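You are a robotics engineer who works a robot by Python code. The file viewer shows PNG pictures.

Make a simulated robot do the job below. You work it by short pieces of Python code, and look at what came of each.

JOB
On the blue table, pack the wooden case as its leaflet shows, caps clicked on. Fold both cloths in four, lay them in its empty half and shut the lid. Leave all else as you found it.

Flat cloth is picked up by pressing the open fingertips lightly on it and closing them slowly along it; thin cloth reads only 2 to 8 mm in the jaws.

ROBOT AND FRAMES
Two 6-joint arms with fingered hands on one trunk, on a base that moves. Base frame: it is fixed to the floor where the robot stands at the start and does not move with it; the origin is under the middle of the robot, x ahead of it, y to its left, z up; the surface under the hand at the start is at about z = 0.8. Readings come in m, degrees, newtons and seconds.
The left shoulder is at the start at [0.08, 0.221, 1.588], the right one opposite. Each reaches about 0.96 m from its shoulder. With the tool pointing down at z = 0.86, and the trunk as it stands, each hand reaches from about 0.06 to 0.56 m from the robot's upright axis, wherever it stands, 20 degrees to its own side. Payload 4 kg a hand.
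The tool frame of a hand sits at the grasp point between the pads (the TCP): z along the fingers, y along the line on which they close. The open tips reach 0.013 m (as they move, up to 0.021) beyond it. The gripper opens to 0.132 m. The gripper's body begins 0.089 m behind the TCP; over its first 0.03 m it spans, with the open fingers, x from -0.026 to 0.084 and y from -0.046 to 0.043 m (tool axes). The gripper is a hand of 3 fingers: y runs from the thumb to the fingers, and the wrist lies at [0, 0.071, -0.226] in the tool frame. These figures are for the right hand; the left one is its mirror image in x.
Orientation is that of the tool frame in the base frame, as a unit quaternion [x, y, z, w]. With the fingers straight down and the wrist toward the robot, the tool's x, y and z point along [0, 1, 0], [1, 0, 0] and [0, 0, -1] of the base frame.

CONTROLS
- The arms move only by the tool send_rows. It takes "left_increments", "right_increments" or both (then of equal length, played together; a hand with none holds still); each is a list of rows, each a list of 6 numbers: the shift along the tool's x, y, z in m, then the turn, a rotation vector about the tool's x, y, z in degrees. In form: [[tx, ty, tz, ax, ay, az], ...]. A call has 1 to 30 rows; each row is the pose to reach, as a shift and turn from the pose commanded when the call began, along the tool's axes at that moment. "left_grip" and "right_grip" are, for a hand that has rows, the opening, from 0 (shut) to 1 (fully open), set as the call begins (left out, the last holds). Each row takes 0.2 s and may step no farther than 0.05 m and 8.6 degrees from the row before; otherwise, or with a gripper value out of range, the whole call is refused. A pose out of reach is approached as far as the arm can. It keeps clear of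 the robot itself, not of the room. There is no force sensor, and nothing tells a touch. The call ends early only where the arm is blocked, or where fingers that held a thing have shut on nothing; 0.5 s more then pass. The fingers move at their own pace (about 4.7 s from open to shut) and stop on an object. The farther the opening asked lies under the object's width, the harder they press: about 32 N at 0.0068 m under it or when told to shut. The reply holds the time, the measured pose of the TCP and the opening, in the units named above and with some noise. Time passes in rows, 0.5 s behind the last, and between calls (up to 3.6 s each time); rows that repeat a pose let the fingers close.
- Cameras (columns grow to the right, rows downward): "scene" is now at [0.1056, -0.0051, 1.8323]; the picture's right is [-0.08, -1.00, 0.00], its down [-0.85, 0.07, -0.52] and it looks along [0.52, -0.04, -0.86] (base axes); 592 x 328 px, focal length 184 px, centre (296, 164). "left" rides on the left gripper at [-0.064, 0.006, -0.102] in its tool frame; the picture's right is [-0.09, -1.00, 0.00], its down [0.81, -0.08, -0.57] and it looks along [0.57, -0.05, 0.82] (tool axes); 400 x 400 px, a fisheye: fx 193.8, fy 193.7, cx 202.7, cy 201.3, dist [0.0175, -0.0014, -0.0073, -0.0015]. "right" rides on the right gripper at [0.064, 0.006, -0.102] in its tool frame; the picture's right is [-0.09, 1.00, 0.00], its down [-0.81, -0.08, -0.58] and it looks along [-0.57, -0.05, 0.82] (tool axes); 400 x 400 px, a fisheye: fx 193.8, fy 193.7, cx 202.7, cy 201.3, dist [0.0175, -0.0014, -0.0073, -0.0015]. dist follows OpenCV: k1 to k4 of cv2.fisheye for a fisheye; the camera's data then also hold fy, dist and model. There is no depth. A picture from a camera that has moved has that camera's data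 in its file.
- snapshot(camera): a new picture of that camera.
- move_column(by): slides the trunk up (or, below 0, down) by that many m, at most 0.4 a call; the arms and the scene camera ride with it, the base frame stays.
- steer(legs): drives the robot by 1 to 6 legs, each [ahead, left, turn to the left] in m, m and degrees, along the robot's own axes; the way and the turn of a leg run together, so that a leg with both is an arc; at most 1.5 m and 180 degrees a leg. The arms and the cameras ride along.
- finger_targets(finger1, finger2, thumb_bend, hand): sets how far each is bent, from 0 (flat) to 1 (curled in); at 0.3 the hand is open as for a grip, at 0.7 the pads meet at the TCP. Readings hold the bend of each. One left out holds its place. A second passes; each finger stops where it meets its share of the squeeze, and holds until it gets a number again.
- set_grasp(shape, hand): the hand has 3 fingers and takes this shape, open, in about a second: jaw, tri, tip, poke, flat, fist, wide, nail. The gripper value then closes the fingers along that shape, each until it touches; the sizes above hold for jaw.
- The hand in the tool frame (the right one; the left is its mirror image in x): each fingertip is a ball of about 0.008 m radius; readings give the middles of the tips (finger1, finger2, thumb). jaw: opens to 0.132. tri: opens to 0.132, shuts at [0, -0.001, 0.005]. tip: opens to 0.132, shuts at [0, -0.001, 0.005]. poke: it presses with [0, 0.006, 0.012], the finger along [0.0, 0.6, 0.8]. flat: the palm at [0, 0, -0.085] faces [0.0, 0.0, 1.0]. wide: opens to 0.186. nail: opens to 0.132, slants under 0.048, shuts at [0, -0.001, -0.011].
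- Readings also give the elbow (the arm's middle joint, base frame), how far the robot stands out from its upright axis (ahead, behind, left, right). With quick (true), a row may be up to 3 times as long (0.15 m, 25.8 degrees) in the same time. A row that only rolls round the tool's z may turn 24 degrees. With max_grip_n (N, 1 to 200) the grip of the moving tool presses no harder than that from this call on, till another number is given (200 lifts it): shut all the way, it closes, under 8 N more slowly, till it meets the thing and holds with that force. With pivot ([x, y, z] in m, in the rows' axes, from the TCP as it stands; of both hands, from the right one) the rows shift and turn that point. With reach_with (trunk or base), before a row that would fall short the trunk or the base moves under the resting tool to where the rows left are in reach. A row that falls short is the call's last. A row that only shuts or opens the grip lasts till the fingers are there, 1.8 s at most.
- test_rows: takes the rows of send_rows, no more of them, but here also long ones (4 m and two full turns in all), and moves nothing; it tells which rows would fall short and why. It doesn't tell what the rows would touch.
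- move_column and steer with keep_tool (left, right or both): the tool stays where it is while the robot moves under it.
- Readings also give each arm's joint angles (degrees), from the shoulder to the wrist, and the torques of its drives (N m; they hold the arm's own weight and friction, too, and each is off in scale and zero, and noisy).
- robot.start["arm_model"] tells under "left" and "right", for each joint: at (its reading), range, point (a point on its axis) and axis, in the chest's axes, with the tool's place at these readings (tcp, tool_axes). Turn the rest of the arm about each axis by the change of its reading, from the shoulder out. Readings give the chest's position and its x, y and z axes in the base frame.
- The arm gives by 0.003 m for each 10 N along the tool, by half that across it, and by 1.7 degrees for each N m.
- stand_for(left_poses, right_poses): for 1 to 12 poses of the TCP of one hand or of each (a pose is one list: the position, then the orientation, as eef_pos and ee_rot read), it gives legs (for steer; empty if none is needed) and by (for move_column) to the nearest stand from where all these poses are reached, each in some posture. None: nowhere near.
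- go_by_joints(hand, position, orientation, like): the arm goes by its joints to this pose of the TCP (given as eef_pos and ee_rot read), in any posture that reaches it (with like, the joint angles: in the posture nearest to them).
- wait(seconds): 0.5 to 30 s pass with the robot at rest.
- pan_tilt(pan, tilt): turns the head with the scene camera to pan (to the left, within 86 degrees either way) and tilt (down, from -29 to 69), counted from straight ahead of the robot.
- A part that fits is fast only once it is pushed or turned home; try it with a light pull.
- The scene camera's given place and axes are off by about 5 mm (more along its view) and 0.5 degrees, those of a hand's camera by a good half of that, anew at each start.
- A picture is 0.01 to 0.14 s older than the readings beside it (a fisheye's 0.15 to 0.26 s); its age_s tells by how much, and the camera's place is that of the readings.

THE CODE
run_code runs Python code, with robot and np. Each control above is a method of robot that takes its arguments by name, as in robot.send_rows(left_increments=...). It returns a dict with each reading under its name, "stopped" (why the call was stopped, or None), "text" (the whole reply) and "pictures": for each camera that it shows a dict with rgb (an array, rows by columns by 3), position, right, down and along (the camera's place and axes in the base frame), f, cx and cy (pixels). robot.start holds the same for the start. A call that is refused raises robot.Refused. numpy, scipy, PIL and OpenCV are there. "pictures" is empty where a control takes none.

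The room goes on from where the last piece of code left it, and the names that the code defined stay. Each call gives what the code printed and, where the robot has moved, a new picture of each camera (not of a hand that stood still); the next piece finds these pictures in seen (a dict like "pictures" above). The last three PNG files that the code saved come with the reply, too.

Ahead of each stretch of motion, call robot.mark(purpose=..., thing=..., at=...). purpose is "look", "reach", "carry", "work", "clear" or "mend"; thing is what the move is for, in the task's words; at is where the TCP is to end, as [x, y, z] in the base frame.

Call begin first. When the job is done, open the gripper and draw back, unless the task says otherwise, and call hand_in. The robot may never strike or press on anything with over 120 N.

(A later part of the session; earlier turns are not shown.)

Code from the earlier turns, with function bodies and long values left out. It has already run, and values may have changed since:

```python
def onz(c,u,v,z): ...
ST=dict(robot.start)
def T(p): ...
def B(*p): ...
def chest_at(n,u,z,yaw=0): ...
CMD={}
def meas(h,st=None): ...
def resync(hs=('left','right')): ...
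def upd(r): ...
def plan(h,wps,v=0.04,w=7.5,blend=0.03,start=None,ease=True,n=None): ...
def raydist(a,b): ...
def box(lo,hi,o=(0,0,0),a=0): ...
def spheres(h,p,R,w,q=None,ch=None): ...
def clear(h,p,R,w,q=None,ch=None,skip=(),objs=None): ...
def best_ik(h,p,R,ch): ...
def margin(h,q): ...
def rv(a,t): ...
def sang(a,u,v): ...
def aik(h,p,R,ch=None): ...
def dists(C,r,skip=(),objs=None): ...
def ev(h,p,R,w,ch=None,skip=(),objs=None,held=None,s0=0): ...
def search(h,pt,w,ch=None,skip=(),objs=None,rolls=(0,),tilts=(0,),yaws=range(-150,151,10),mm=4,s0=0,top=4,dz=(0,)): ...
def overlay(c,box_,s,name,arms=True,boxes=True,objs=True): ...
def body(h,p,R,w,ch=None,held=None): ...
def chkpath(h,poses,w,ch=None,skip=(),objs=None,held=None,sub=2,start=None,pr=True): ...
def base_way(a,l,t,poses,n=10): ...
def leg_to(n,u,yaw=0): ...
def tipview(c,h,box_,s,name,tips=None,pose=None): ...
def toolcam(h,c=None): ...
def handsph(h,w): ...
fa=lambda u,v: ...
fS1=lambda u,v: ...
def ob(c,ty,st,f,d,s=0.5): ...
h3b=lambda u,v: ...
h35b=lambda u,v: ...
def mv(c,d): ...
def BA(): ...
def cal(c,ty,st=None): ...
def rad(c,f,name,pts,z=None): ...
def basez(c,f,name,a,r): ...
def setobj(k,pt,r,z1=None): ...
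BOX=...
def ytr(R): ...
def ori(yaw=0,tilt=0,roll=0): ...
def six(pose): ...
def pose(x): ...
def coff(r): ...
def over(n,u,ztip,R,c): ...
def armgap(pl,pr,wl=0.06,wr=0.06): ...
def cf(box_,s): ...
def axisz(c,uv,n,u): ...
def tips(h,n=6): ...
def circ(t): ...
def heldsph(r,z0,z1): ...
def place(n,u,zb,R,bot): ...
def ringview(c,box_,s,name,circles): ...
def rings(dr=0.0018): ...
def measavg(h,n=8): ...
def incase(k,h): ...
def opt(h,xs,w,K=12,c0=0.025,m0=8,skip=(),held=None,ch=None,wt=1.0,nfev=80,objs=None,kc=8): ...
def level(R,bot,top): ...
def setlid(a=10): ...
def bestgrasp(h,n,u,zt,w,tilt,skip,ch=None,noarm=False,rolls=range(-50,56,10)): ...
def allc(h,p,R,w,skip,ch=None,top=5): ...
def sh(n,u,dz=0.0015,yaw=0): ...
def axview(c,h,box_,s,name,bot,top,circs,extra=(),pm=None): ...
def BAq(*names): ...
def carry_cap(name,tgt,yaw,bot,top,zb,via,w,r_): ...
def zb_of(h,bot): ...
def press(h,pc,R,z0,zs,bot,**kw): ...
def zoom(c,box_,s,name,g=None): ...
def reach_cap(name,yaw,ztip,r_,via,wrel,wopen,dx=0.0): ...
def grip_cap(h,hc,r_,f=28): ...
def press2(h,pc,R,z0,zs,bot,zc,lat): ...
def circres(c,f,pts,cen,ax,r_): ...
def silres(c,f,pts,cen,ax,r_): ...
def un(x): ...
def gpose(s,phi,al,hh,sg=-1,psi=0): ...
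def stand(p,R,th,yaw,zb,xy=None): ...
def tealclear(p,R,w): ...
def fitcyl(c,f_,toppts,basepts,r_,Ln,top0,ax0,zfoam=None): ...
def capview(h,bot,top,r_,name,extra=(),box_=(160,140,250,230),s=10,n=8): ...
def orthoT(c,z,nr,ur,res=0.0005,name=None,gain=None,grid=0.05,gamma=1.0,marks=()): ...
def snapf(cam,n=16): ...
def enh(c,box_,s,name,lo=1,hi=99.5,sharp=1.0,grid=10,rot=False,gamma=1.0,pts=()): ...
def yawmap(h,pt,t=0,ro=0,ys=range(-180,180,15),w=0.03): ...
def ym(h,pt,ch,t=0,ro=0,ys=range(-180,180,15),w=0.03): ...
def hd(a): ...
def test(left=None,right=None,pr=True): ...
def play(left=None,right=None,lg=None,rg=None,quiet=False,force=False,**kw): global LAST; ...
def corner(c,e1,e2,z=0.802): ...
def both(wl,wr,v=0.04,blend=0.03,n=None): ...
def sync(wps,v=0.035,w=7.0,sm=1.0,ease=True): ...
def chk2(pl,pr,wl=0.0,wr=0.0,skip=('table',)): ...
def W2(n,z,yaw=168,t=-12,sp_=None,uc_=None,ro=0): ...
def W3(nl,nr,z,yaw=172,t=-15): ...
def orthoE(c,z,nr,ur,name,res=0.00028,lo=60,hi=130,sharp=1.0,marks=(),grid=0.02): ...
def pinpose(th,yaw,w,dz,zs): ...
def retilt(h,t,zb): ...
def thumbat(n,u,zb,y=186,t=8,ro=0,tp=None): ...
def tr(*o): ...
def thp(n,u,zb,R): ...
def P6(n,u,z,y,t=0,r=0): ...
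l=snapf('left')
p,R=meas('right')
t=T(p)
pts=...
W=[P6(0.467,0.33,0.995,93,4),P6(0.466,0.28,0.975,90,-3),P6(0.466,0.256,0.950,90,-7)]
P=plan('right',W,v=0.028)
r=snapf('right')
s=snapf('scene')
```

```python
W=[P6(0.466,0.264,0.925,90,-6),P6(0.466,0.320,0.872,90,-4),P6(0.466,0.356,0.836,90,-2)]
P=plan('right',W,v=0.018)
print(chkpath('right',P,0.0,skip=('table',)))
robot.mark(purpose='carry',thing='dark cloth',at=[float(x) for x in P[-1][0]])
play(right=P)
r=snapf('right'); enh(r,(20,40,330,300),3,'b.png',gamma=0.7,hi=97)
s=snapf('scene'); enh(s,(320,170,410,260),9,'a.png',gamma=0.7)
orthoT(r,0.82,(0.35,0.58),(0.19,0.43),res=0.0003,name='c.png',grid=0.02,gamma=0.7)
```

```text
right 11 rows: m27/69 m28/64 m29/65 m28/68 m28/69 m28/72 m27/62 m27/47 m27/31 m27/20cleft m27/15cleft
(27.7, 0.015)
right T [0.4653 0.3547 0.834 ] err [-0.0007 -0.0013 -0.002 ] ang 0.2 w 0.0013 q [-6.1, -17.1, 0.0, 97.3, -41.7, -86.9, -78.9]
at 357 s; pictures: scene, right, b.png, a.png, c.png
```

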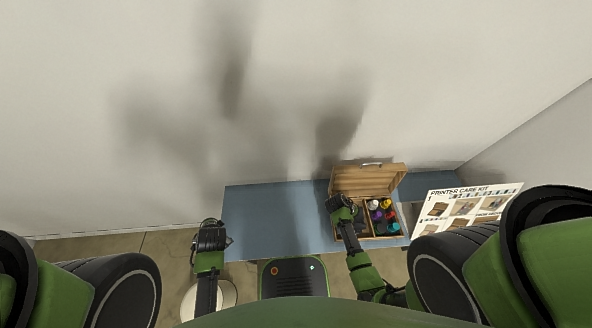

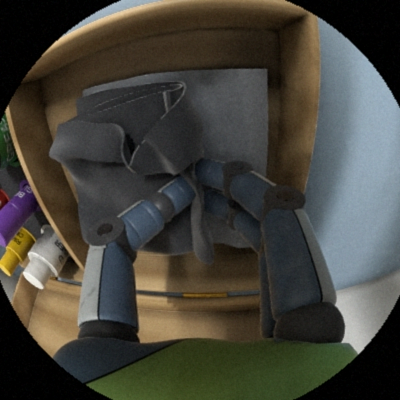

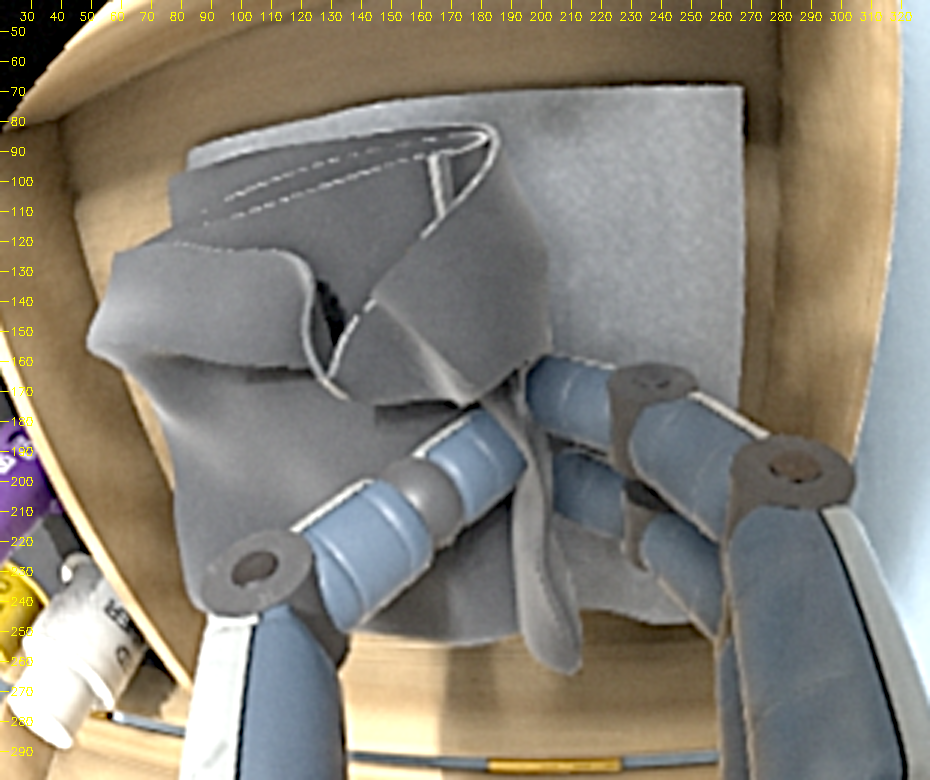

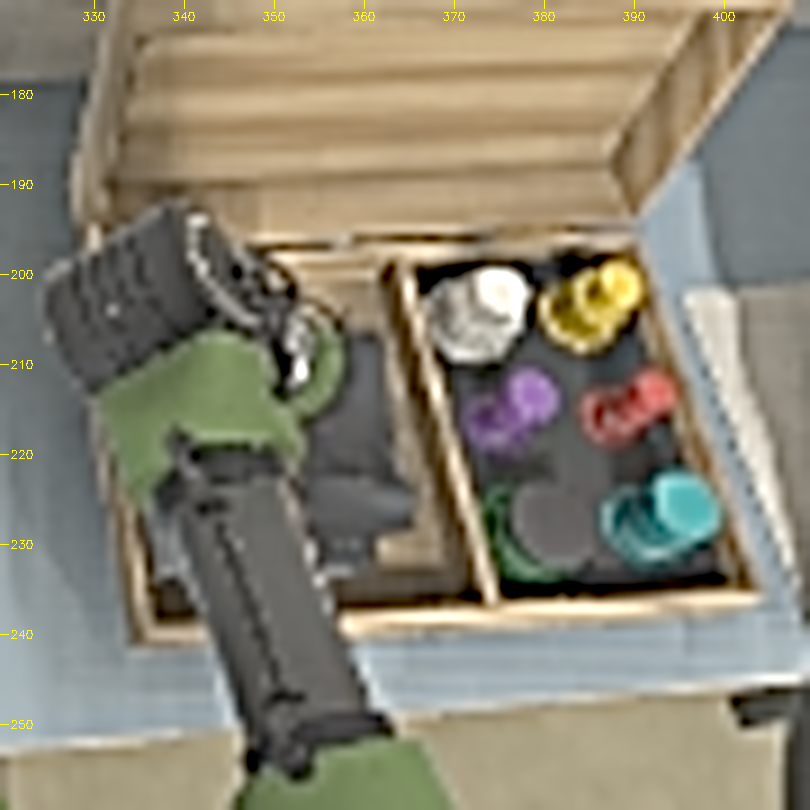

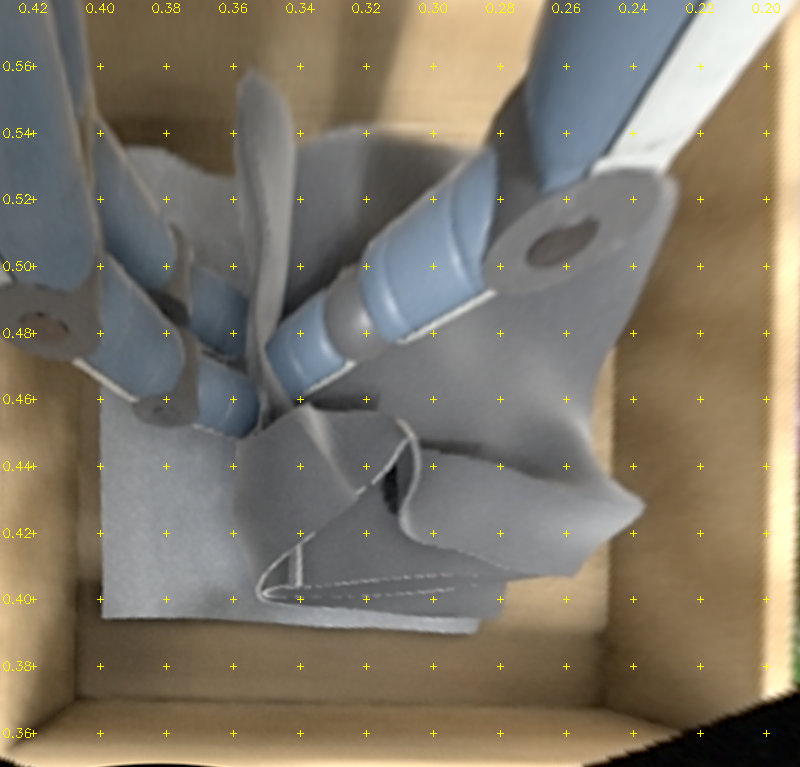

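```python
W=[P6(0.466,0.361,0.846,91.5,-18,-1.5),P6(0.466,0.368,0.857,93,-35,-3)]
P=plan('right',W,v=0.018,w=7)
print(chkpath('right',P,0.0,skip=('table',)))
robot.mark(purpose='work',thing='dark cloth (second fold)',at=[float(x) for x in P[-1][0]])
play(right=P)
r=snapf('right'); enh(r,(60,40,330,300),3.2,'b.png',gamma=0.7,hi=97)
s=snapf('scene'); enh(s,(320,190,390,250),12,'a.png',gamma=0.7)
orthoT(r,0.82,(0.35,0.58),(0.19,0.43),res=0.0003,name='c.png',grid=0.02,gamma=0.7)
```

```text
right 7 rows: m25/13cleft m22/11cleft m18/10cleft m14/9cleft m10/8cleft m7/8cleft m6/8cleft
(6.0, 0.0084)
right T [0.4663 0.3676 0.8546] err [ 0.0003 -0.0004 -0.0024] ang 0.2 w 0.0013 q [-32.2, -11.0, 0.0, 81.9, -65.7, -109.0, -60.7]
at 358 s; pictures: scene, right, b.png, a.png, c.png
```

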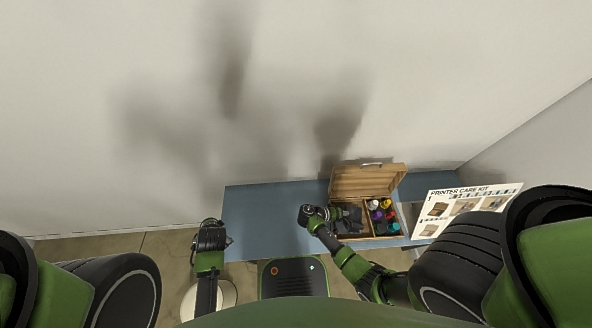

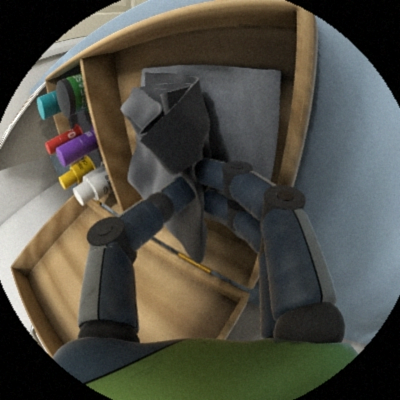

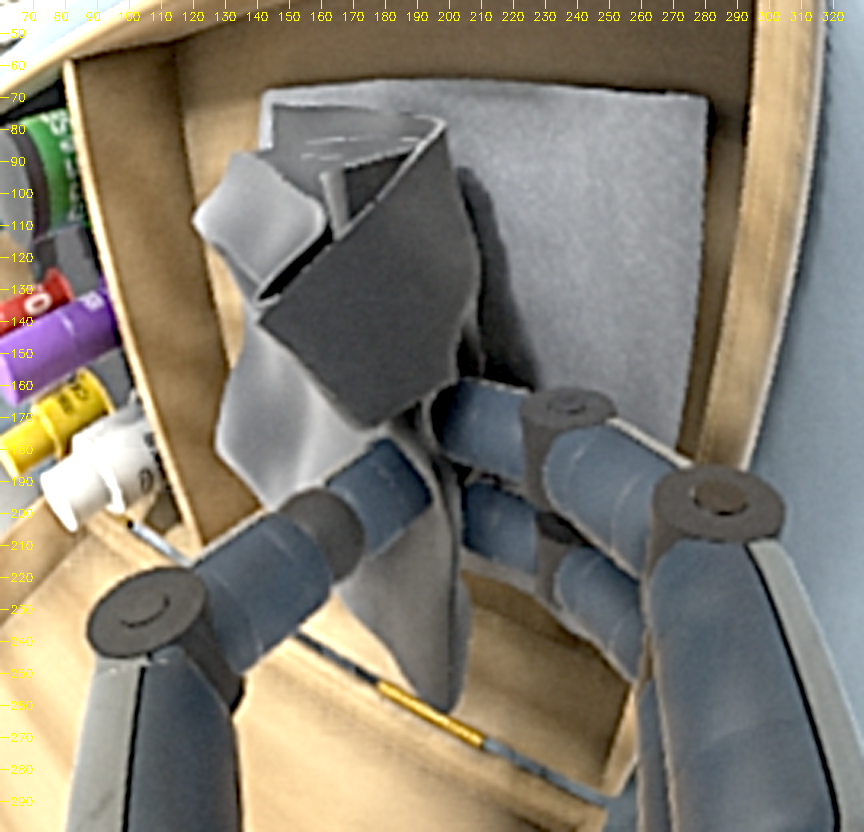

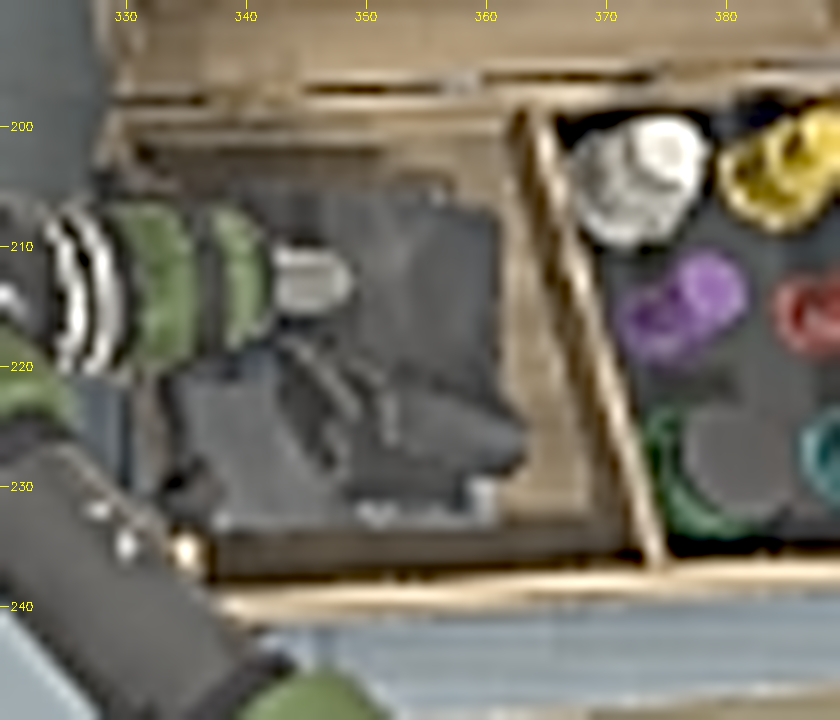

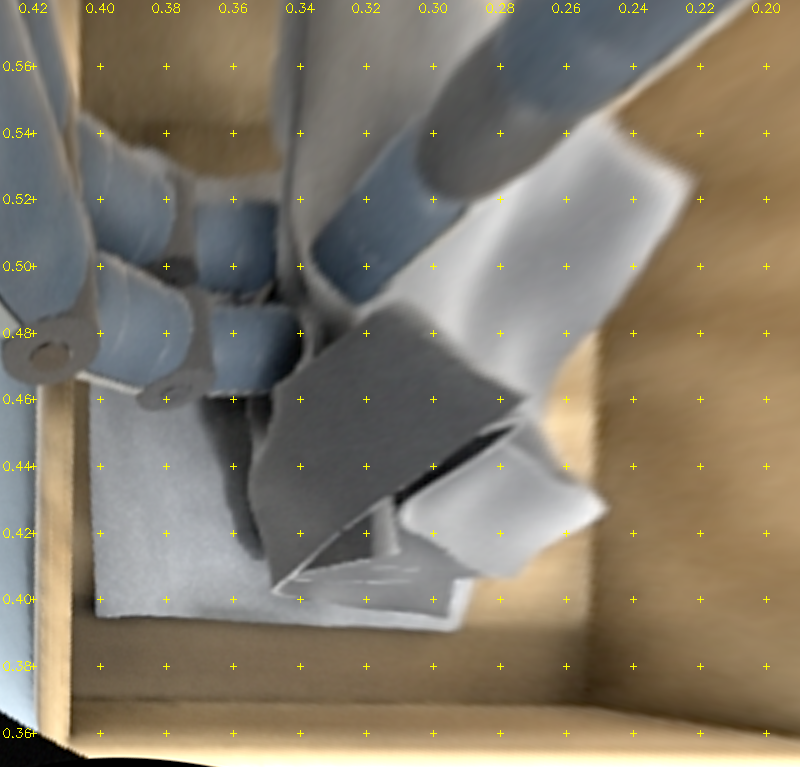

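```python
W=[P6(0.466,0.373,0.876,92,-30,-2),P6(0.466,0.345,0.89,90,-8,0)]
P=plan('right',W,v=0.016,w=6)
print(chkpath('right',P,0.02,skip=('table',)))
robot.mark(purpose='clear',thing='dark cloth',at=[float(x) for x in P[-1][0]])
upd(robot.finger_targets(thumb_bend=0.53,finger1=0.70,finger2=0.70,hand='right'))
play(right=P)
r=snapf('right'); enh(r,(90,60,300,260),4,'b.png',gamma=0.7,hi=97)
s=snapf('scene'); enh(s,(320,190,390,250),12,'a.png',gamma=0.7)
orthoT(r,0.82,(0.35,0.58),(0.19,0.43),res=0.0003,name='c.png',grid=0.02,gamma=0.7)
```

```text
right 7 rows: m5/2cleft m6/10cleft m8/17cleft m11/25cleft m14/32 m17/39 m19/43
(5.9, 0.0024)
right T [0.4661 0.3441 0.8873] err [ 0.0001 -0.0009 -0.0027] ang 0.3 w 0.031 q [-8.7, -18.2, 0.0, 105.7, -47.4, -94.7, -82.5]
at 361 s; pictures: scene, right, b.png, a.png, c.png
```

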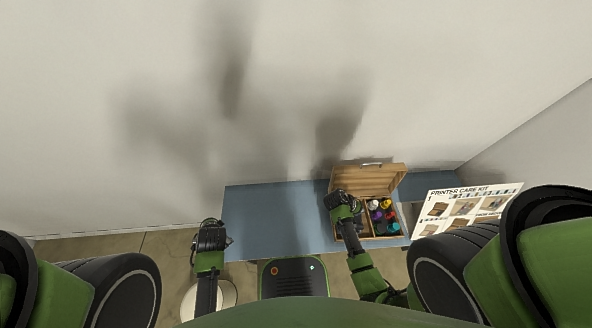

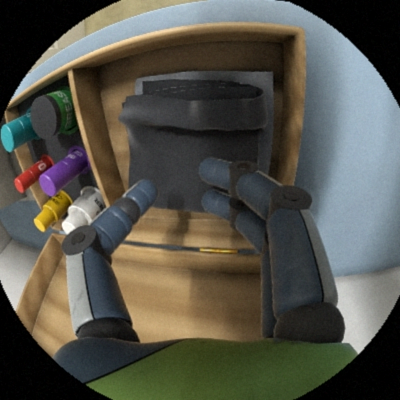

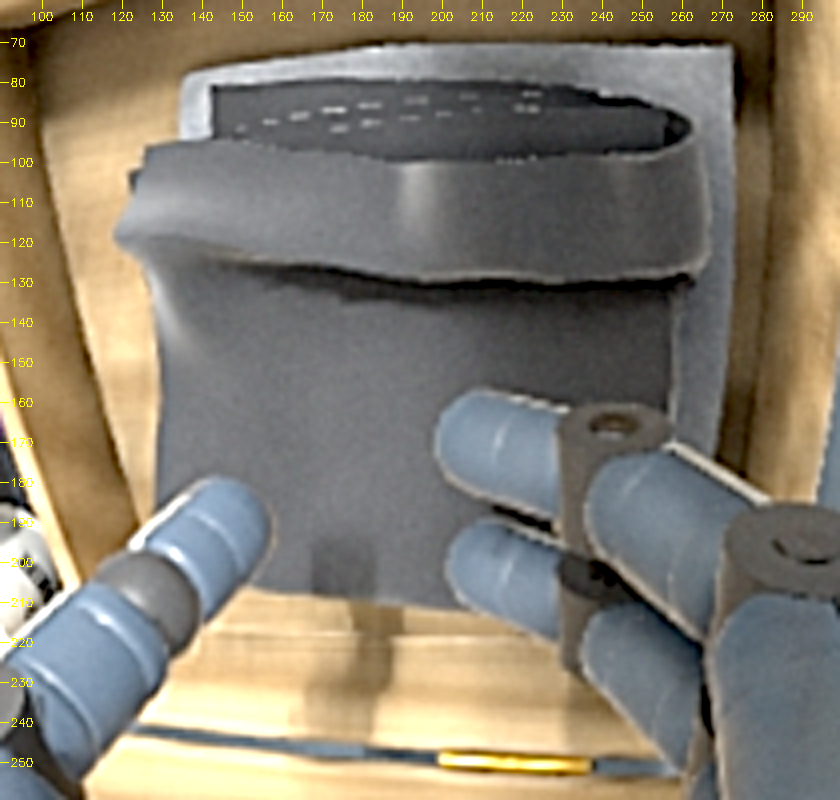

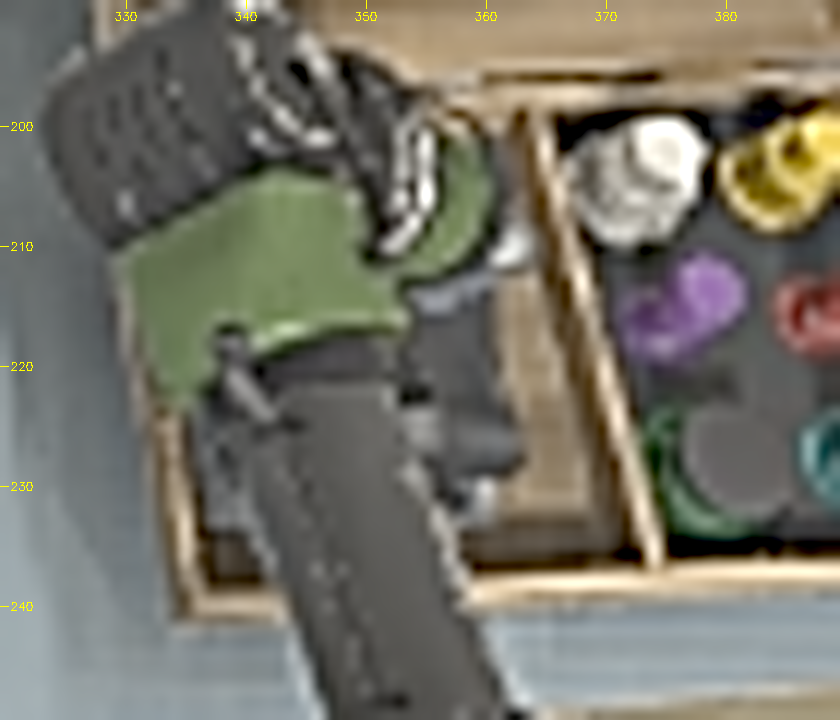

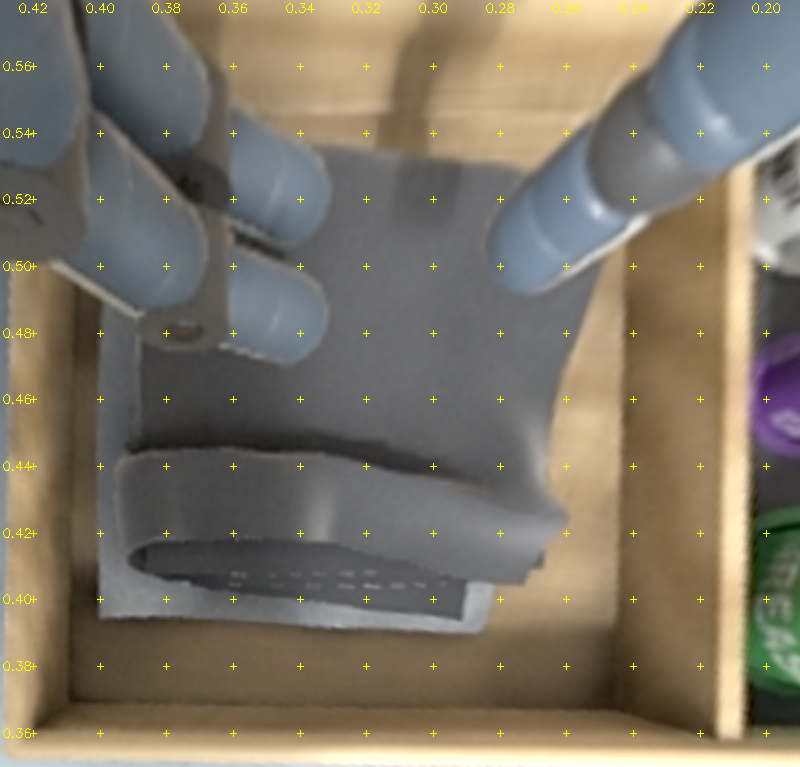

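```python
rA=snapf('right',32); s=snapf('scene',32)
enh(rA,(105,70,285,150),5.5,'b.png',gamma=0.8,hi=80)
enh(s,(345,200,375,240),22,'a.png',gamma=0.7)
print(tr((rA,118.5,118),(s,363.3,227)))
print(T(rA['position']))
for z in(0.82,0.83,0.84,0.85): print(z,T(onz(rA,118.5,118,z)).round(3),T(onz(s,363.3,227,z)).round(3))
print({k:[np.round(x,3) if not isinstance(x,str) else x for x in v] if isinstance(v,(list,tuple)) else v for k,v in BOX.items()})
```

```text
(array([0.42 , 0.256, 0.81 ]), [0.005, 0.005])
[0.4023 0.3658 0.9865]
0.82 [0.424 0.26  0.82 ] [0.413 0.262 0.82 ]
0.83 [0.423 0.267 0.83 ] [0.411 0.265 0.83 ]
0.84 [0.421 0.273 0.84 ] [0.41  0.269 0.84 ]
0.85 [0.42  0.279 0.85 ] [0.408 0.273 0.85 ]
{'table': [array([0.514, 0.302, 0.779]), array([[1., 0., 0.],
       [0., 1., 0.],
       [0., 0., 1.]]), array([0.197, 0.688, 0.019])], 'wall': [array([1.106, 1.   , 1.5  ]), array([[1., 0., 0.],
       [0., 1., 0.],
       [0., 0., 1.]]), array([0.394, 2.   , 1.5  ])], 'rwall': [array([ 0.   , -0.695,  1.5  ]), array([[1., 0., 0.],
       [0., 1., 0.],
       [0., 0., 1.]]), array([1.   , 0.305, 1.5  ])], 'foam': [array([0.463, 0.153, 0.812]), array([[1., 0., 0.],
       [0., 1., 0.],
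       [0., 0., 1.]]), array([0.101, 0.073, 0.014])], 'cfront': [array([0.365, 0.243, 0.821]), array([[1., 0., 0.],
       [0., 1., 0.],
       [0., 0., 1.]]), array([0.004, 0.164, 0.023])], 'cback': [array([0.561, 0.243, 0.821]), array([[1., 0., 0.],
       [0., 1., 0.],
       [0., 0., 1.]]), array([0.004, 0.164, 0.023])], 'cright': [array([0.463, 0.083, 0.821]), array([[1., 0., 0.],
       [0., 1., 0.],
       [0., 0., 1.]]), array([0.102, 0.004, 0.023])], 'cleft': [array([0.463, 0.402, 0.821]), array([[1., 0., 0.],
       [0., 1., 0.],
       [0., 0., 1.]]), array([0.102, 0.004, 0.023])], 'div': [array([0.463, 0.222, 0.82 ]), array([[1., 0., 0.],
       [0., 1., 0.],
       [0., 0., 1.]]), array([0.102, 0.004, 0.022])], 'handle': [array([0.634, 0.245, 1.064]), array([[ 0.985,  0.   ,  0.174],
       [ 0.   ,  1.   ,  0.   ],
       [-0.174,  0.   ,  0.985]]), array([0.01 , 0.055, 0.018])], 'leaf': [array([ 0.419, -0.159,  0.932]), array([[ 0.877,  0.   ,  0.48 ],
       [ 0.   ,  1.   ,  0.   ],
       [-0.48 ,  0.   ,  0.877]]), array([0.004, 0.21 , 0.152])], 'lidp': [array([0.631, 0.243, 0.941]), array([[ 0.985,  0.   ,  0.174],
       [ 0.   ,  1.   ,  0.   ],
       [-0.174,  0.   ,  0.985]]), array([0.004, 0.164, 0.104])], 'lidr': [array([0.613, 0.083, 0.945]), array([[ 0.985,  0.   ,  0.174],
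       [ 0.   ,  1.   ,  0.   ],
       [-0.174,  0.   ,  0.985]]), array([0.022, 0.004, 0.104])], 'lidl': [array([0.613, 0.402, 0.945]), array([[ 0.985,  0.   ,  0.174],
       [ 0.   ,  1.   ,  0.   ],
       [-0.174,  0.   ,  0.985]]), array([0.022, 0.004, 0.104])], 'lidt': [array([0.631, 0.243, 1.043]), array([[ 0.985,  0.   ,  0.174],
       [ 0.   ,  1.   ,  0.   ],
       [-0.174,  0.   ,  0.985]]), array([0.022, 0.164, 0.004])], 'lidb': [array([0.596, 0.243, 0.846]), array([[ 0.985,  0.   ,  0.174],
       [ 0.   ,  1.   ,  0.   ],
       [-0.174,  0.   ,  0.985]]), array([0.022, 0.164, 0.004])]}
at 361 s; pictures: b.png, a.png
```

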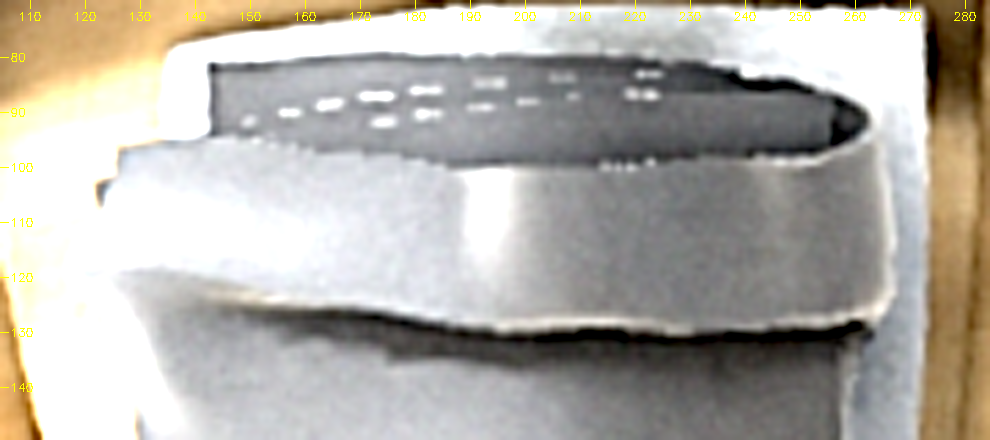

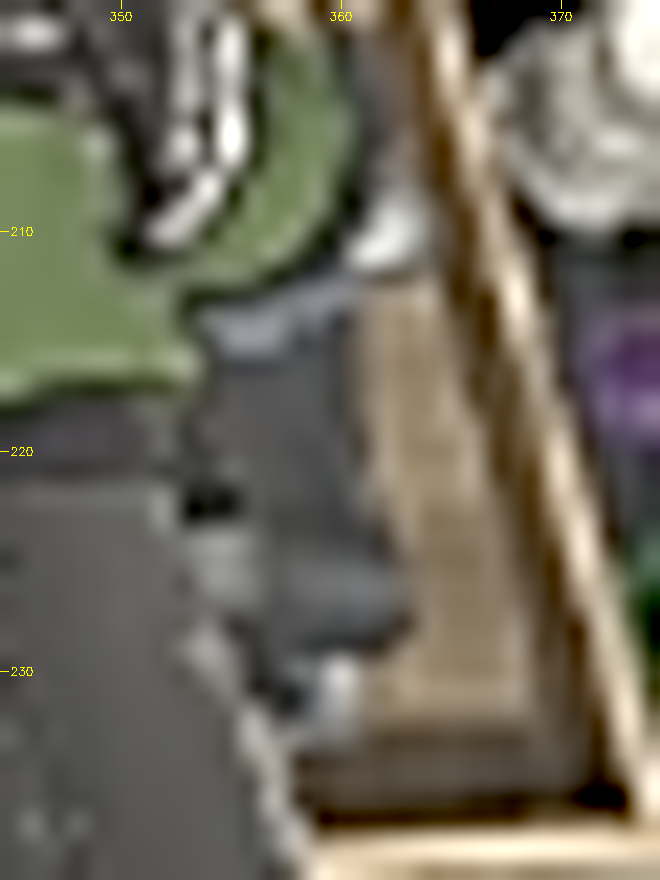

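```python
s=snapf('scene',48)
def boxpts(k):
    c,R,h=BOX[k]; return [B(c+R@(h*np.array([a,b,d]))) for a in(-1,1) for b in(-1,1) for d in(-1,1)]
enh(s,(325,150,415,205),11,'a.png',gamma=1.0,pts=boxpts('lidt')+boxpts('handle'))
enh(s,(355,154,395,172),24,'b.png',gamma=1.3)
print(T(s['position']))
```

```text
[0.2326 0.6193 1.7653]
at 361 s; pictures: a.png, b.png
```

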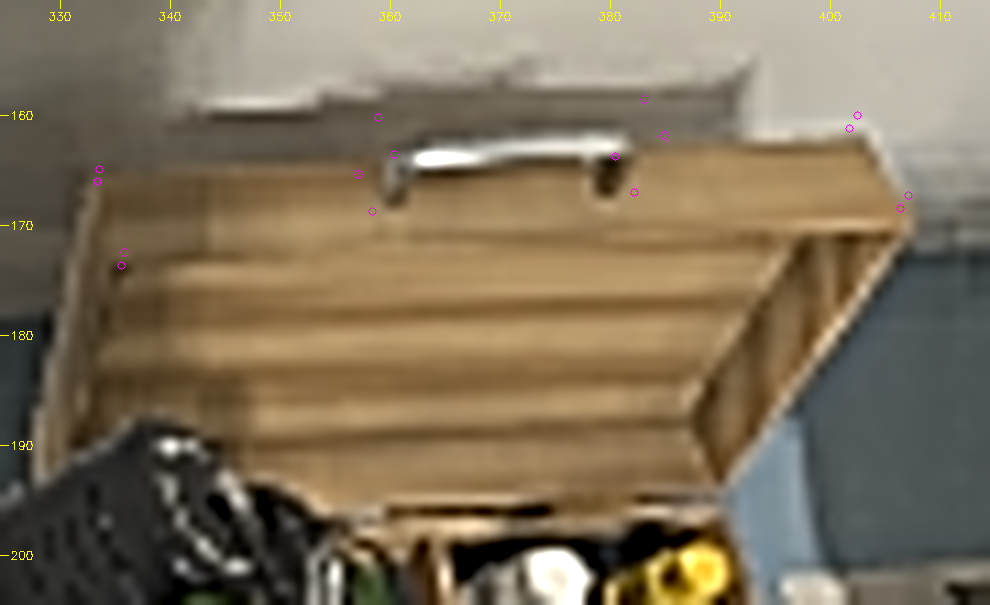

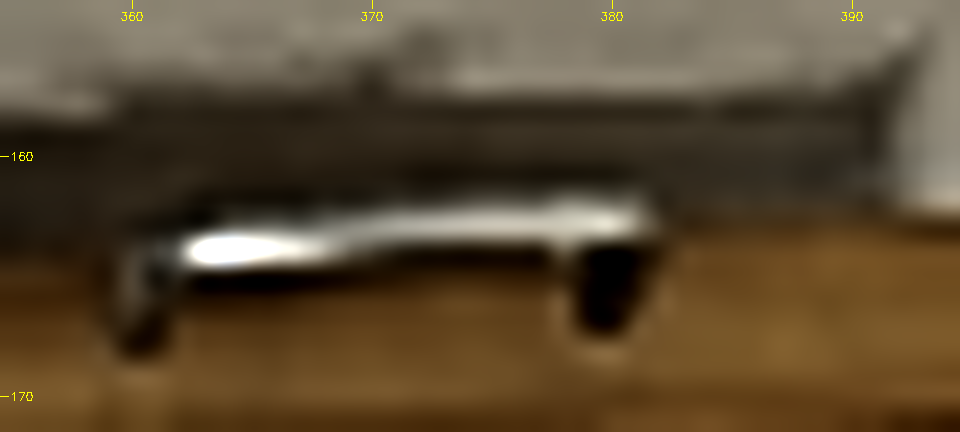

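```python
HX,HZ=0.022,0.230
def hpos(a,u=0.245,hx=None,hz=None,LO=(0.573,0.846)):
    hx=HX if hx is None else hx; hz=HZ if hz is None else hz; a=np.radians(a)
    return np.array([LO[0]+hx*np.cos(a)+hz*np.sin(a),u,LO[1]-hx*np.sin(a)+hz*np.cos(a)])
for px in((360.2,168),(379.5,167.3)): print('post base',T(onz(s,*px,1.046)).round(3))
for z in(1.06,1.07,1.08): print('bar',z,T(onz(s,361.5,164.3,z)).round(3),T(onz(s,380.5,162.8,z)).round(3))
angs=[10,-10,-30,-50,-70,-90]
for yaw,sg in((0,1),(180,-1)):
  for ro in(-20,0,20):
    print('yaw',yaw,'roll',ro)
    for a in angs:
        setlid(a); out=[]
        for t in(0,15,30,45,60,75,90):
            m,c,k,j=ev('right',B(hpos(a)),ori(yaw,sg*t,ro),0.012,skip=('handle',))
            out.append('%4d/%3d%s'%(m,1000*c,k[:4]))
        print('  a',a,' '.join(out))
setlid(10)
```

```text
post base [0.625 0.29  1.046]
post base [0.622 0.201 1.046]
bar 1.06 [0.636 0.285 1.06 ] [0.637 0.197 1.06 ]
bar 1.07 [0.631 0.29  1.07 ] [0.631 0.203 1.07 ]
bar 1.08 [0.625 0.295 1.08 ] [0.626 0.209 1.08 ]
yaw 0 roll -20
  a 10  -29/-39wall  -22/  3lidt  -10/  1lidt    5/  0lidt   24/ -3lidt   25/-10lidt   31/-12lidt
  a -10  -33/  2lidt  -24/  6lidt  -12/  4lidt    5/  2lidt   13/  0lidt   16/ -1lidt   23/ -8lidt
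  a -30  -30/  0lidt  -20/  1lidt   -5/  5lidt    8/  5lidt    9/  2lidt   15/  0lidt   22/  0lidt
  a -50  -22/ -2lidt   -9/ -1lidt    8/  0lidt   10/  4lidt   14/  6lidt   20/  3lidt   11/  1lidt
  a -70  -10/ -6lidt    4/ -2lidt   19/ -1lidt   20/  0lidt   20/  2lidt   -2/  6lidt  -16/  4lidt
  a -90    1/-13lidt   18/ -8lidt   28/ -2lidt   24/ -2lidt    8/  0lidt  -14/  1lidt  -25/  5lidt
yaw 0 roll 0
  a 10  -33/-40wall  -26/  3lidt  -14/  1lidt    0/  0lidt   19/ -2lidt   28/ -9lidt   34/-12lidt
  a -10  -38/  6lidt  -30/  7lidt  -17/  4lidt   -1/  1lidt   16/  0lidt   19/ -1lidt   27/ -7lidt
  a -30  -36/  2lidt  -26/  5lidt  -13/  9lidt    4/  5lidt   13/  2lidt   18/  0lidt   27/  0lidt
  a -50  -27/  0lidt  -16/  1lidt   -1/  4lidt   13/  7lidt   17/  6lidt   18/  3lidt    9/  1lidt
  a -70  -15/ -2lidt   -1/  0lidt   13/  1lidt   23/  3lidt   16/  6lidt    2/  7lidt   -5/  4lidt
  a -90   -2/-12lidt   12/ -5lidt   27/  0lidt   26/  0lidt    8/  2lidt   -4/  5lidt  -12/  8cfro
yaw 0 roll 20
  a 10  -36/-41wall  -29/  3lidt  -19/  1lidt   -6/  0lidt    9/ -3lidt   24/-10lidt   38/-12lidt
  a -10  -42/  2lidt  -34/  6lidt  -24/  4lidt  -10/  2lidt    3/  0lidt   17/ -1lidt   28/ -8lidt
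  a -30  -41/  0lidt  -33/  1lidt  -22/  5lidt   -9/  5lidt    2/  2lidt   12/  0lidt   19/  0lidt
  a -50  -33/ -2lidt  -24/ -1lidt  -14/  0lidt   -3/  4lidt    5/  6lidt   10/  3lidt   12/  1lidt
  a -70  -21/ -6lidt  -12/ -2lidt   -1/ -1lidt    7/  0lidt   12/  2lidt   10/  6lidt    4/  4lidt
  a -90   -8/-13lidt    1/ -8lidt   11/ -2lidt   19/ -2lidt   14/  0lidt    5/  1lidt    0/  5lidt
yaw 180 roll -20
  a 10   10/  2lidt   20/  0lidt   34/ -1lidt   39/ -2lidt   46/ -6lidt   41/-12lidt   28/-13lidt
  a -10   13/  6lidt   23/  4lidt   26/  0lidt   31/ -1lidt   37/ -2lidt   30/ -4lidt   20/-10lidt
  a -30   17/  2lidt   21/  5lidt   24/  5lidt   25/  1lidt   21/  0lidt   14/ -2lidt    6/ -2lidt
  a -50   16/  0lidt   18/  2lidt   16/  4lidt   11/  6lidt    4/  2lidt   -2/  0lidt  -10/ -1lidt
  a -70   18/ -3lidt   15/  0lidt    9/  1lidt    1/  3lidt   -6/  6lidt  -14/  4lidt  -23/  0lidt
  a -90   25/-13lidt   18/ -6lidt    9/  0lidt    0/  0lidt   -9/  2lidt  -16/  5lidt  -50/  5lidt
yaw 180 roll 0
  a 10   12/  6lidt   19/  3lidt   26/  1lidt   29/  0lidt   37/ -2lidt   31/ -9lidt   14/-12lidt
  a -10   16/  6lidt   16/  7lidt   16/  4lidt   21/  1lidt   30/  0lidt   39/ -1lidt   22/ -7lidt
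  a -30   13/  2lidt   11/  5lidt   14/  9lidt   21/  5lidt   30/  2lidt   28/  0lidt   19/  0lidt
  a -50   13/  0lidt   14/  1lidt   19/  4lidt   15/  7lidt    7/  6lidt    5/  3lidt   -1/  1lidt
  a -70   21/ -2lidt   24/  0lidt   11/  1lidt    0/  3lidt   -7/  6lidt   -9/  7lidt  -17/  4lidt
  a -90   34/-12lidt   20/ -5lidt    3/  0lidt   -7/  0lidt  -13/  2lidt  -14/  5lidt  -31/  8cfro
yaw 180 roll 20
  a 10   13/  2lidt   12/  0lidt   13/ -1lidt   27/ -2lidt    9/ -6lidt   -8/-12lidt  -14/-13lidt
  a -10   16/  6lidt   13/  4lidt   14/  0lidt   19/ -1lidt   28/ -2lidt    6/ -4lidt   -5/-10lidt
  a -30   10/  2lidt    8/  5lidt   11/  5lidt   18/  1lidt   23/  0lidt   27/ -2lidt   11/ -2lidt
  a -50   10/  0lidt   12/  2lidt   17/  4lidt   20/  6lidt    7/  2lidt    4/  0lidt   10/ -1lidt
  a -70   19/ -3lidt   20/  0lidt   10/  1lidt   -9/  3lidt  -19/  6lidt  -21/  4lidt  -16/  0lidt
  a -90   26/-13lidt   24/ -6lidt   -3/  0lidt  -20/  0lidt  -27/  2lidt  -29/  5lidt  -16/  5lidt
at 361 s; pictures: none, as the robot has not moved
```

```python
HX,HZ=0.020,0.231
cn,cu,cz=T(np.array(ST['chest position'])); print(cn,cu,cz)
angs=np.linspace(10,-90,6); res=[]
for dz in(0.06,0,-0.1,-0.2):
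 for dn in(0,-0.1,-0.2):
  for du in(0,-0.1,-0.2,-0.3):
   ch=chest_at(cn+dn,cu+du,cz+dz); best=None
   for yaw,sg in((0,1),(180,-1)):
    for r0 in(-20,0,20):
     for r1 in(-20,0,20):
      ms=[]
      for k,a in enumerate(angs):
        f=k/5; q,ex,_,_=aik('right',B(hpos(a)),ori(yaw,sg*(25+32*f),r0+(r1-r0)*f),ch)
        ms.append(margin('right',q) if ex<-0.01 else -50)
      res.append((round(min(ms),1),dz,dn,du,yaw,r0,r1))
res.sort(reverse=True); seen_=set()
for x in res:
    k=x[1:5]
    if k in seen_: continue
    seen_.add(k)
    if x[0]>-3: print(x)
```

```text
0.13112214645472978 0.627251769793521 1.5223
(37.5, 0.06, -0.2, 0, 180, -20, 0)
(34.9, 0.06, -0.2, -0.3, 180, 20, 0)
(32.9, 0.06, -0.1, -0.3, 180, 20, -20)
(28.8, 0.06, -0.1, 0, 180, -20, 20)
(27.3, 0, -0.2, 0, 180, -20, 0)
(25.2, 0.06, -0.2, -0.1, 180, -20, -20)
(25.0, 0, -0.1, 0, 180, -20, 20)
(24.9, 0, -0.2, -0.3, 180, 20, 20)
(23.3, 0, -0.1, -0.3, 180, 20, -20)
(22.8, 0.06, -0.1, -0.1, 180, -20, 0)
(22.2, 0.06, -0.2, -0.2, 180, 20, 20)
(21.4, 0.06, -0.1, -0.2, 180, 20, 0)
(15.7, 0, -0.2, -0.1, 180, -20, 0)
(15.5, 0, -0.1, -0.1, 180, -20, 0)
(14.6, -0.1, -0.2, 0, 180, -20, 20)
(13.2, -0.1, -0.1, 0, 180, -20, 0)
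(12.9, 0, -0.2, -0.2, 180, 20, 20)
(12.7, 0, -0.1, -0.2, 180, 20, 20)
(12.4, -0.1, -0.2, -0.3, 180, 20, 20)
(11.2, -0.1, -0.1, -0.3, 180, 20, 20)
(6.8, -0.2, -0.2, 0, 180, 20, -20)
(4.9, -0.2, -0.2, -0.3, 180, -20, 20)
(4.4, -0.1, -0.2, -0.1, 180, -20, 20)
(3.7, -0.1, -0.1, -0.1, 180, -20, 20)
(3.4, 0.06, -0.2, 0, 0, -20, -20)
(2.6, -0.2, -0.1, 0, 180, 0, -20)
(2.4, 0.06, -0.2, -0.3, 0, 20, 20)
(2.1, -0.1, -0.2, -0.2, 180, 20, 20)
(1.3, -0.1, -0.1, -0.2, 180, 20, 20)
(0.3, -0.2, -0.1, -0.3, 180, 20, 20)
(-0.4, 0.06, -0.2, -0.1, 0, -20, -20)
(-1.0, 0.06, -0.2, -0.2, 0, 20, 20)
(-1.8, 0.06, -0.1, 0, 0, -20, 0)
(-1.8, -0.2, -0.2, -0.1, 180, 20, -20)
(-2.7, 0.06, 0, 0, 180, 20, -20)
(-2.8, 0.06, -0.1, -0.3, 0, 20, 20)
at 361 s; pictures: none, as the robot has not moved
```

```python
l=snapf('left',16)
orthoT(l,0.0,(-1.0,0.8),(-0.3,1.5),res=0.0022,name='a.png',grid=0.2,gamma=0.7)
print(leg_to(cn-0.1,cu,0),ST['stands out'])
```

```text
[-0.09986430400573626, 0.000219500019199778, 0.30000000000000043] [0.38, 0.29, 0.34, 0.35]
at 361 s; pictures: a.png
```

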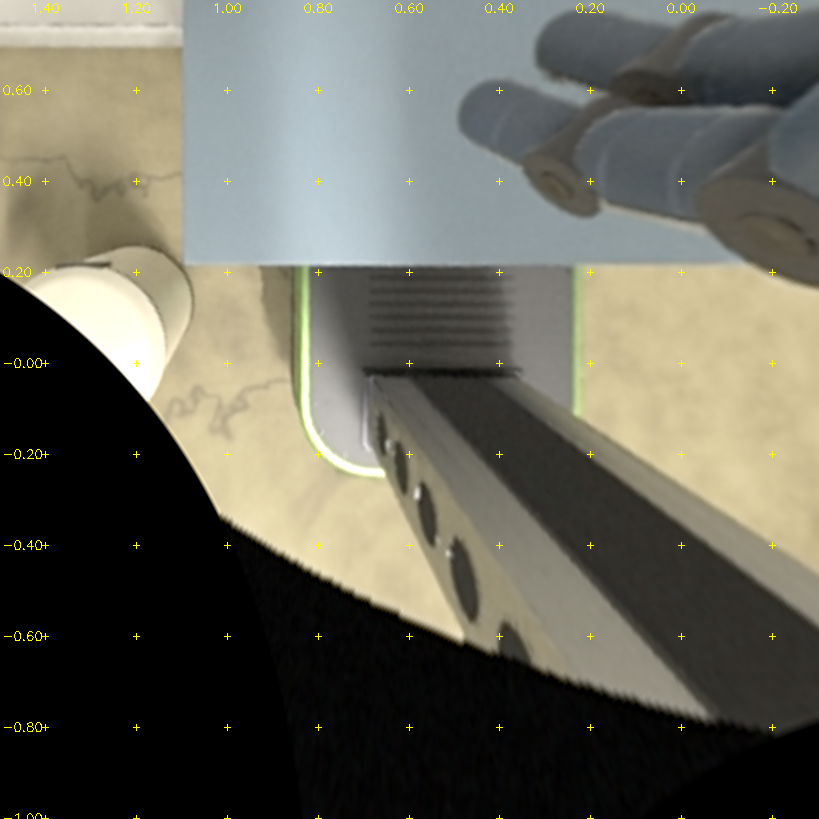

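```python
base_way(-0.11,0,0,{h:meas(h) for h in('left','right')},4)
robot.mark(purpose='reach',thing='lid of the case',at=[float(x) for x in B(0.356,0.344,0.888)])
x=upd(robot.steer(legs=[[-0.11,0,0]])); print(x['stopped']); resync()
print(T(np.array(ST['chest position'])),six(CMD['right']),six(CMD['left']))
rB=snapf('right',32); s=snapf('scene',32)
enh(rB,(90,130,310,300),4.2,'b.png',gamma=0.8,hi=95)
enh(s,(318,140,410,230),10,'a.png',gamma=0.8)
```

```text
[0.131 0.627] [(0.1494, 'table'), (0.039, 'cleft')]
[0.103 0.627] [(0.1494, 'table'), (0.0389, 'cleft')]
[0.076 0.627] [(0.1494, 'table'), (0.0383, 'cfront')]
[0.048 0.627] [(0.1496, 'table'), (0.0273, 'cfront')]
[0.021 0.627] [(0.1497, 'table'), (0.0271, 'cfront')]
None
[0.022  0.6275 1.5223] [ 0.3566  0.344   0.887  89.9824 -7.9385  0.0436] [   0.2898    0.9       0.9603 -139.8756   -0.0126    0.4128]
at 363 s; pictures: scene, right, left, b.png, a.png
```

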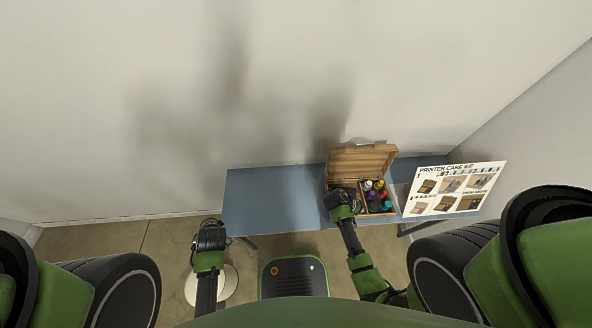

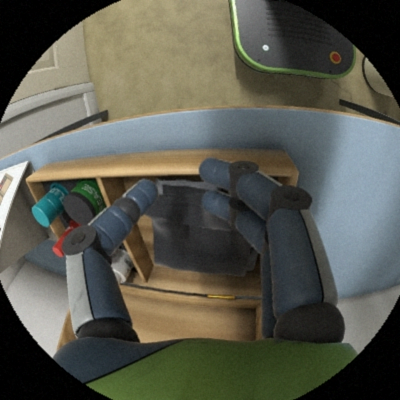

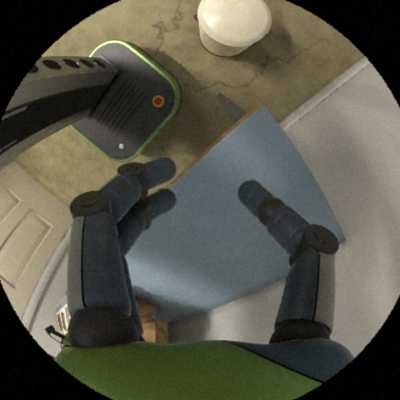

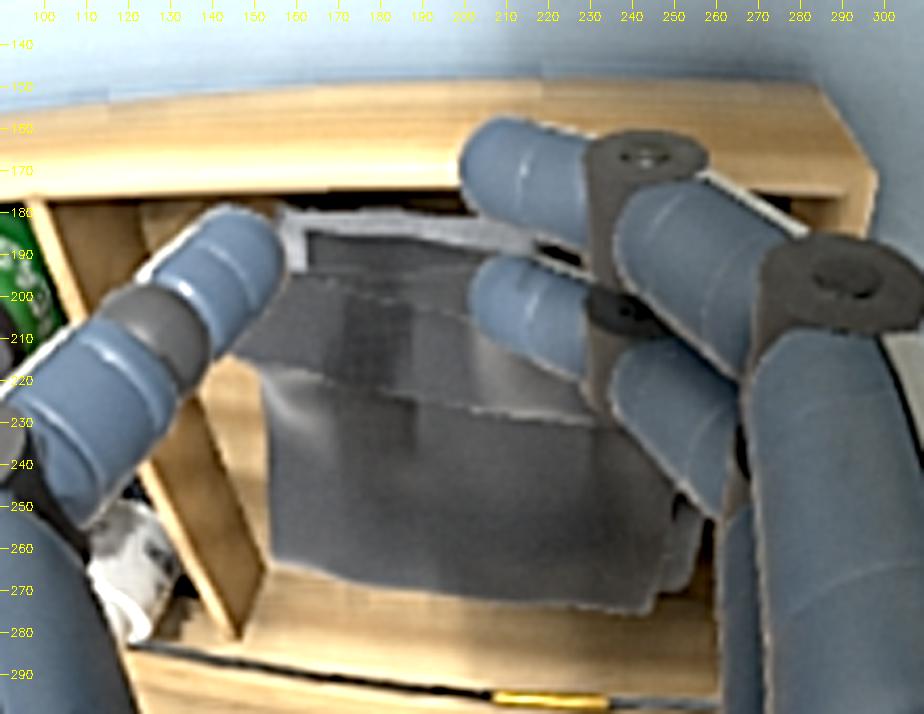

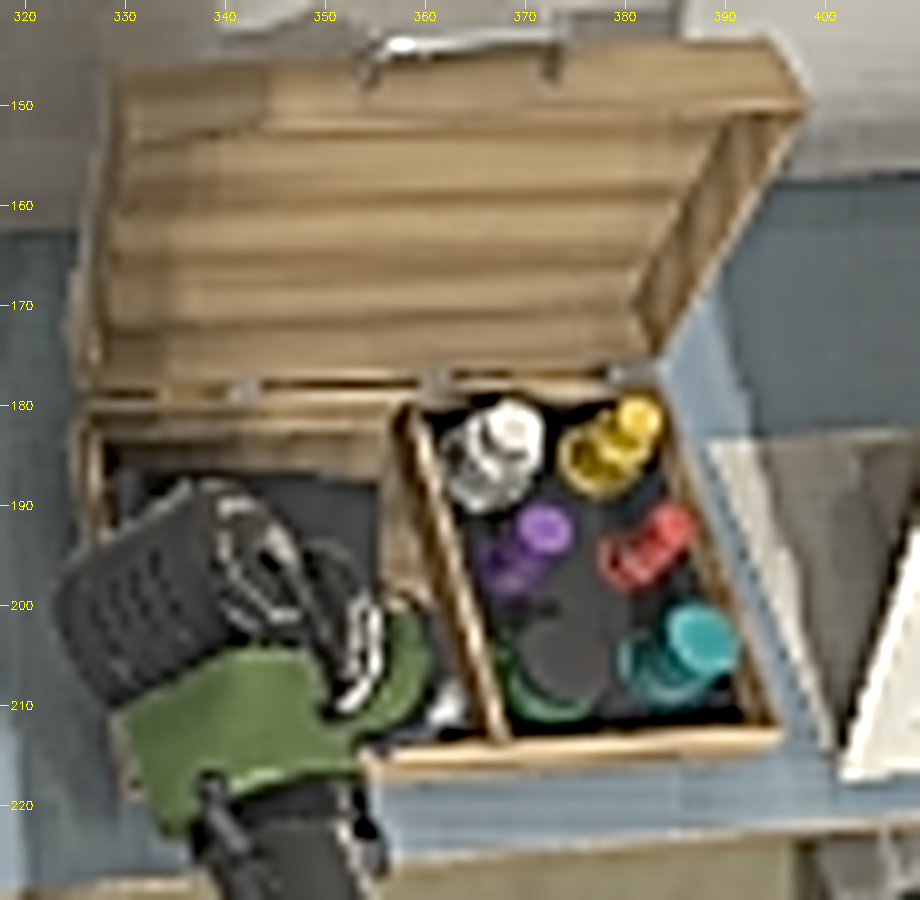

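```python
for nm,a,b in(('ridge end',(118.5,118),(144,214)),('ridge mid',(192,129),(202,227)),('hem edge mid',(192,99.5),(202,205)),('dark bottom corner',(142.5,81.5),(162.5,185)),('light corner',(135,78),(156,180))):
    print(nm,tr((rA,*a),(rB,*b)))
print('post',T(onz(s,354.5,147.5,1.046)).round(3),T(onz(s,372.8,147,1.046)).round(3))
orthoT(rB,0.844,(0.33,0.60),(0.05,0.45),res=0.0005,name='a.png',grid=0.02)
```

```text
ridge end (array([0.423, 0.266, 0.83 ]), [0.0008, 0.0008])
ridge mid (array([0.441, 0.331, 0.829]), [0.0009, 0.0009])
hem edge mid (array([0.417, 0.332, 0.82 ]), [0.0009, 0.0009])
dark bottom corner (array([0.394, 0.289, 0.814]), [0.0001, 0.0001])
light corner (array([0.389, 0.281, 0.811]), [0.0002, 0.0002])
post [0.631 0.287 1.046] [0.627 0.197 1.046]
at 363 s; pictures: a.png
```

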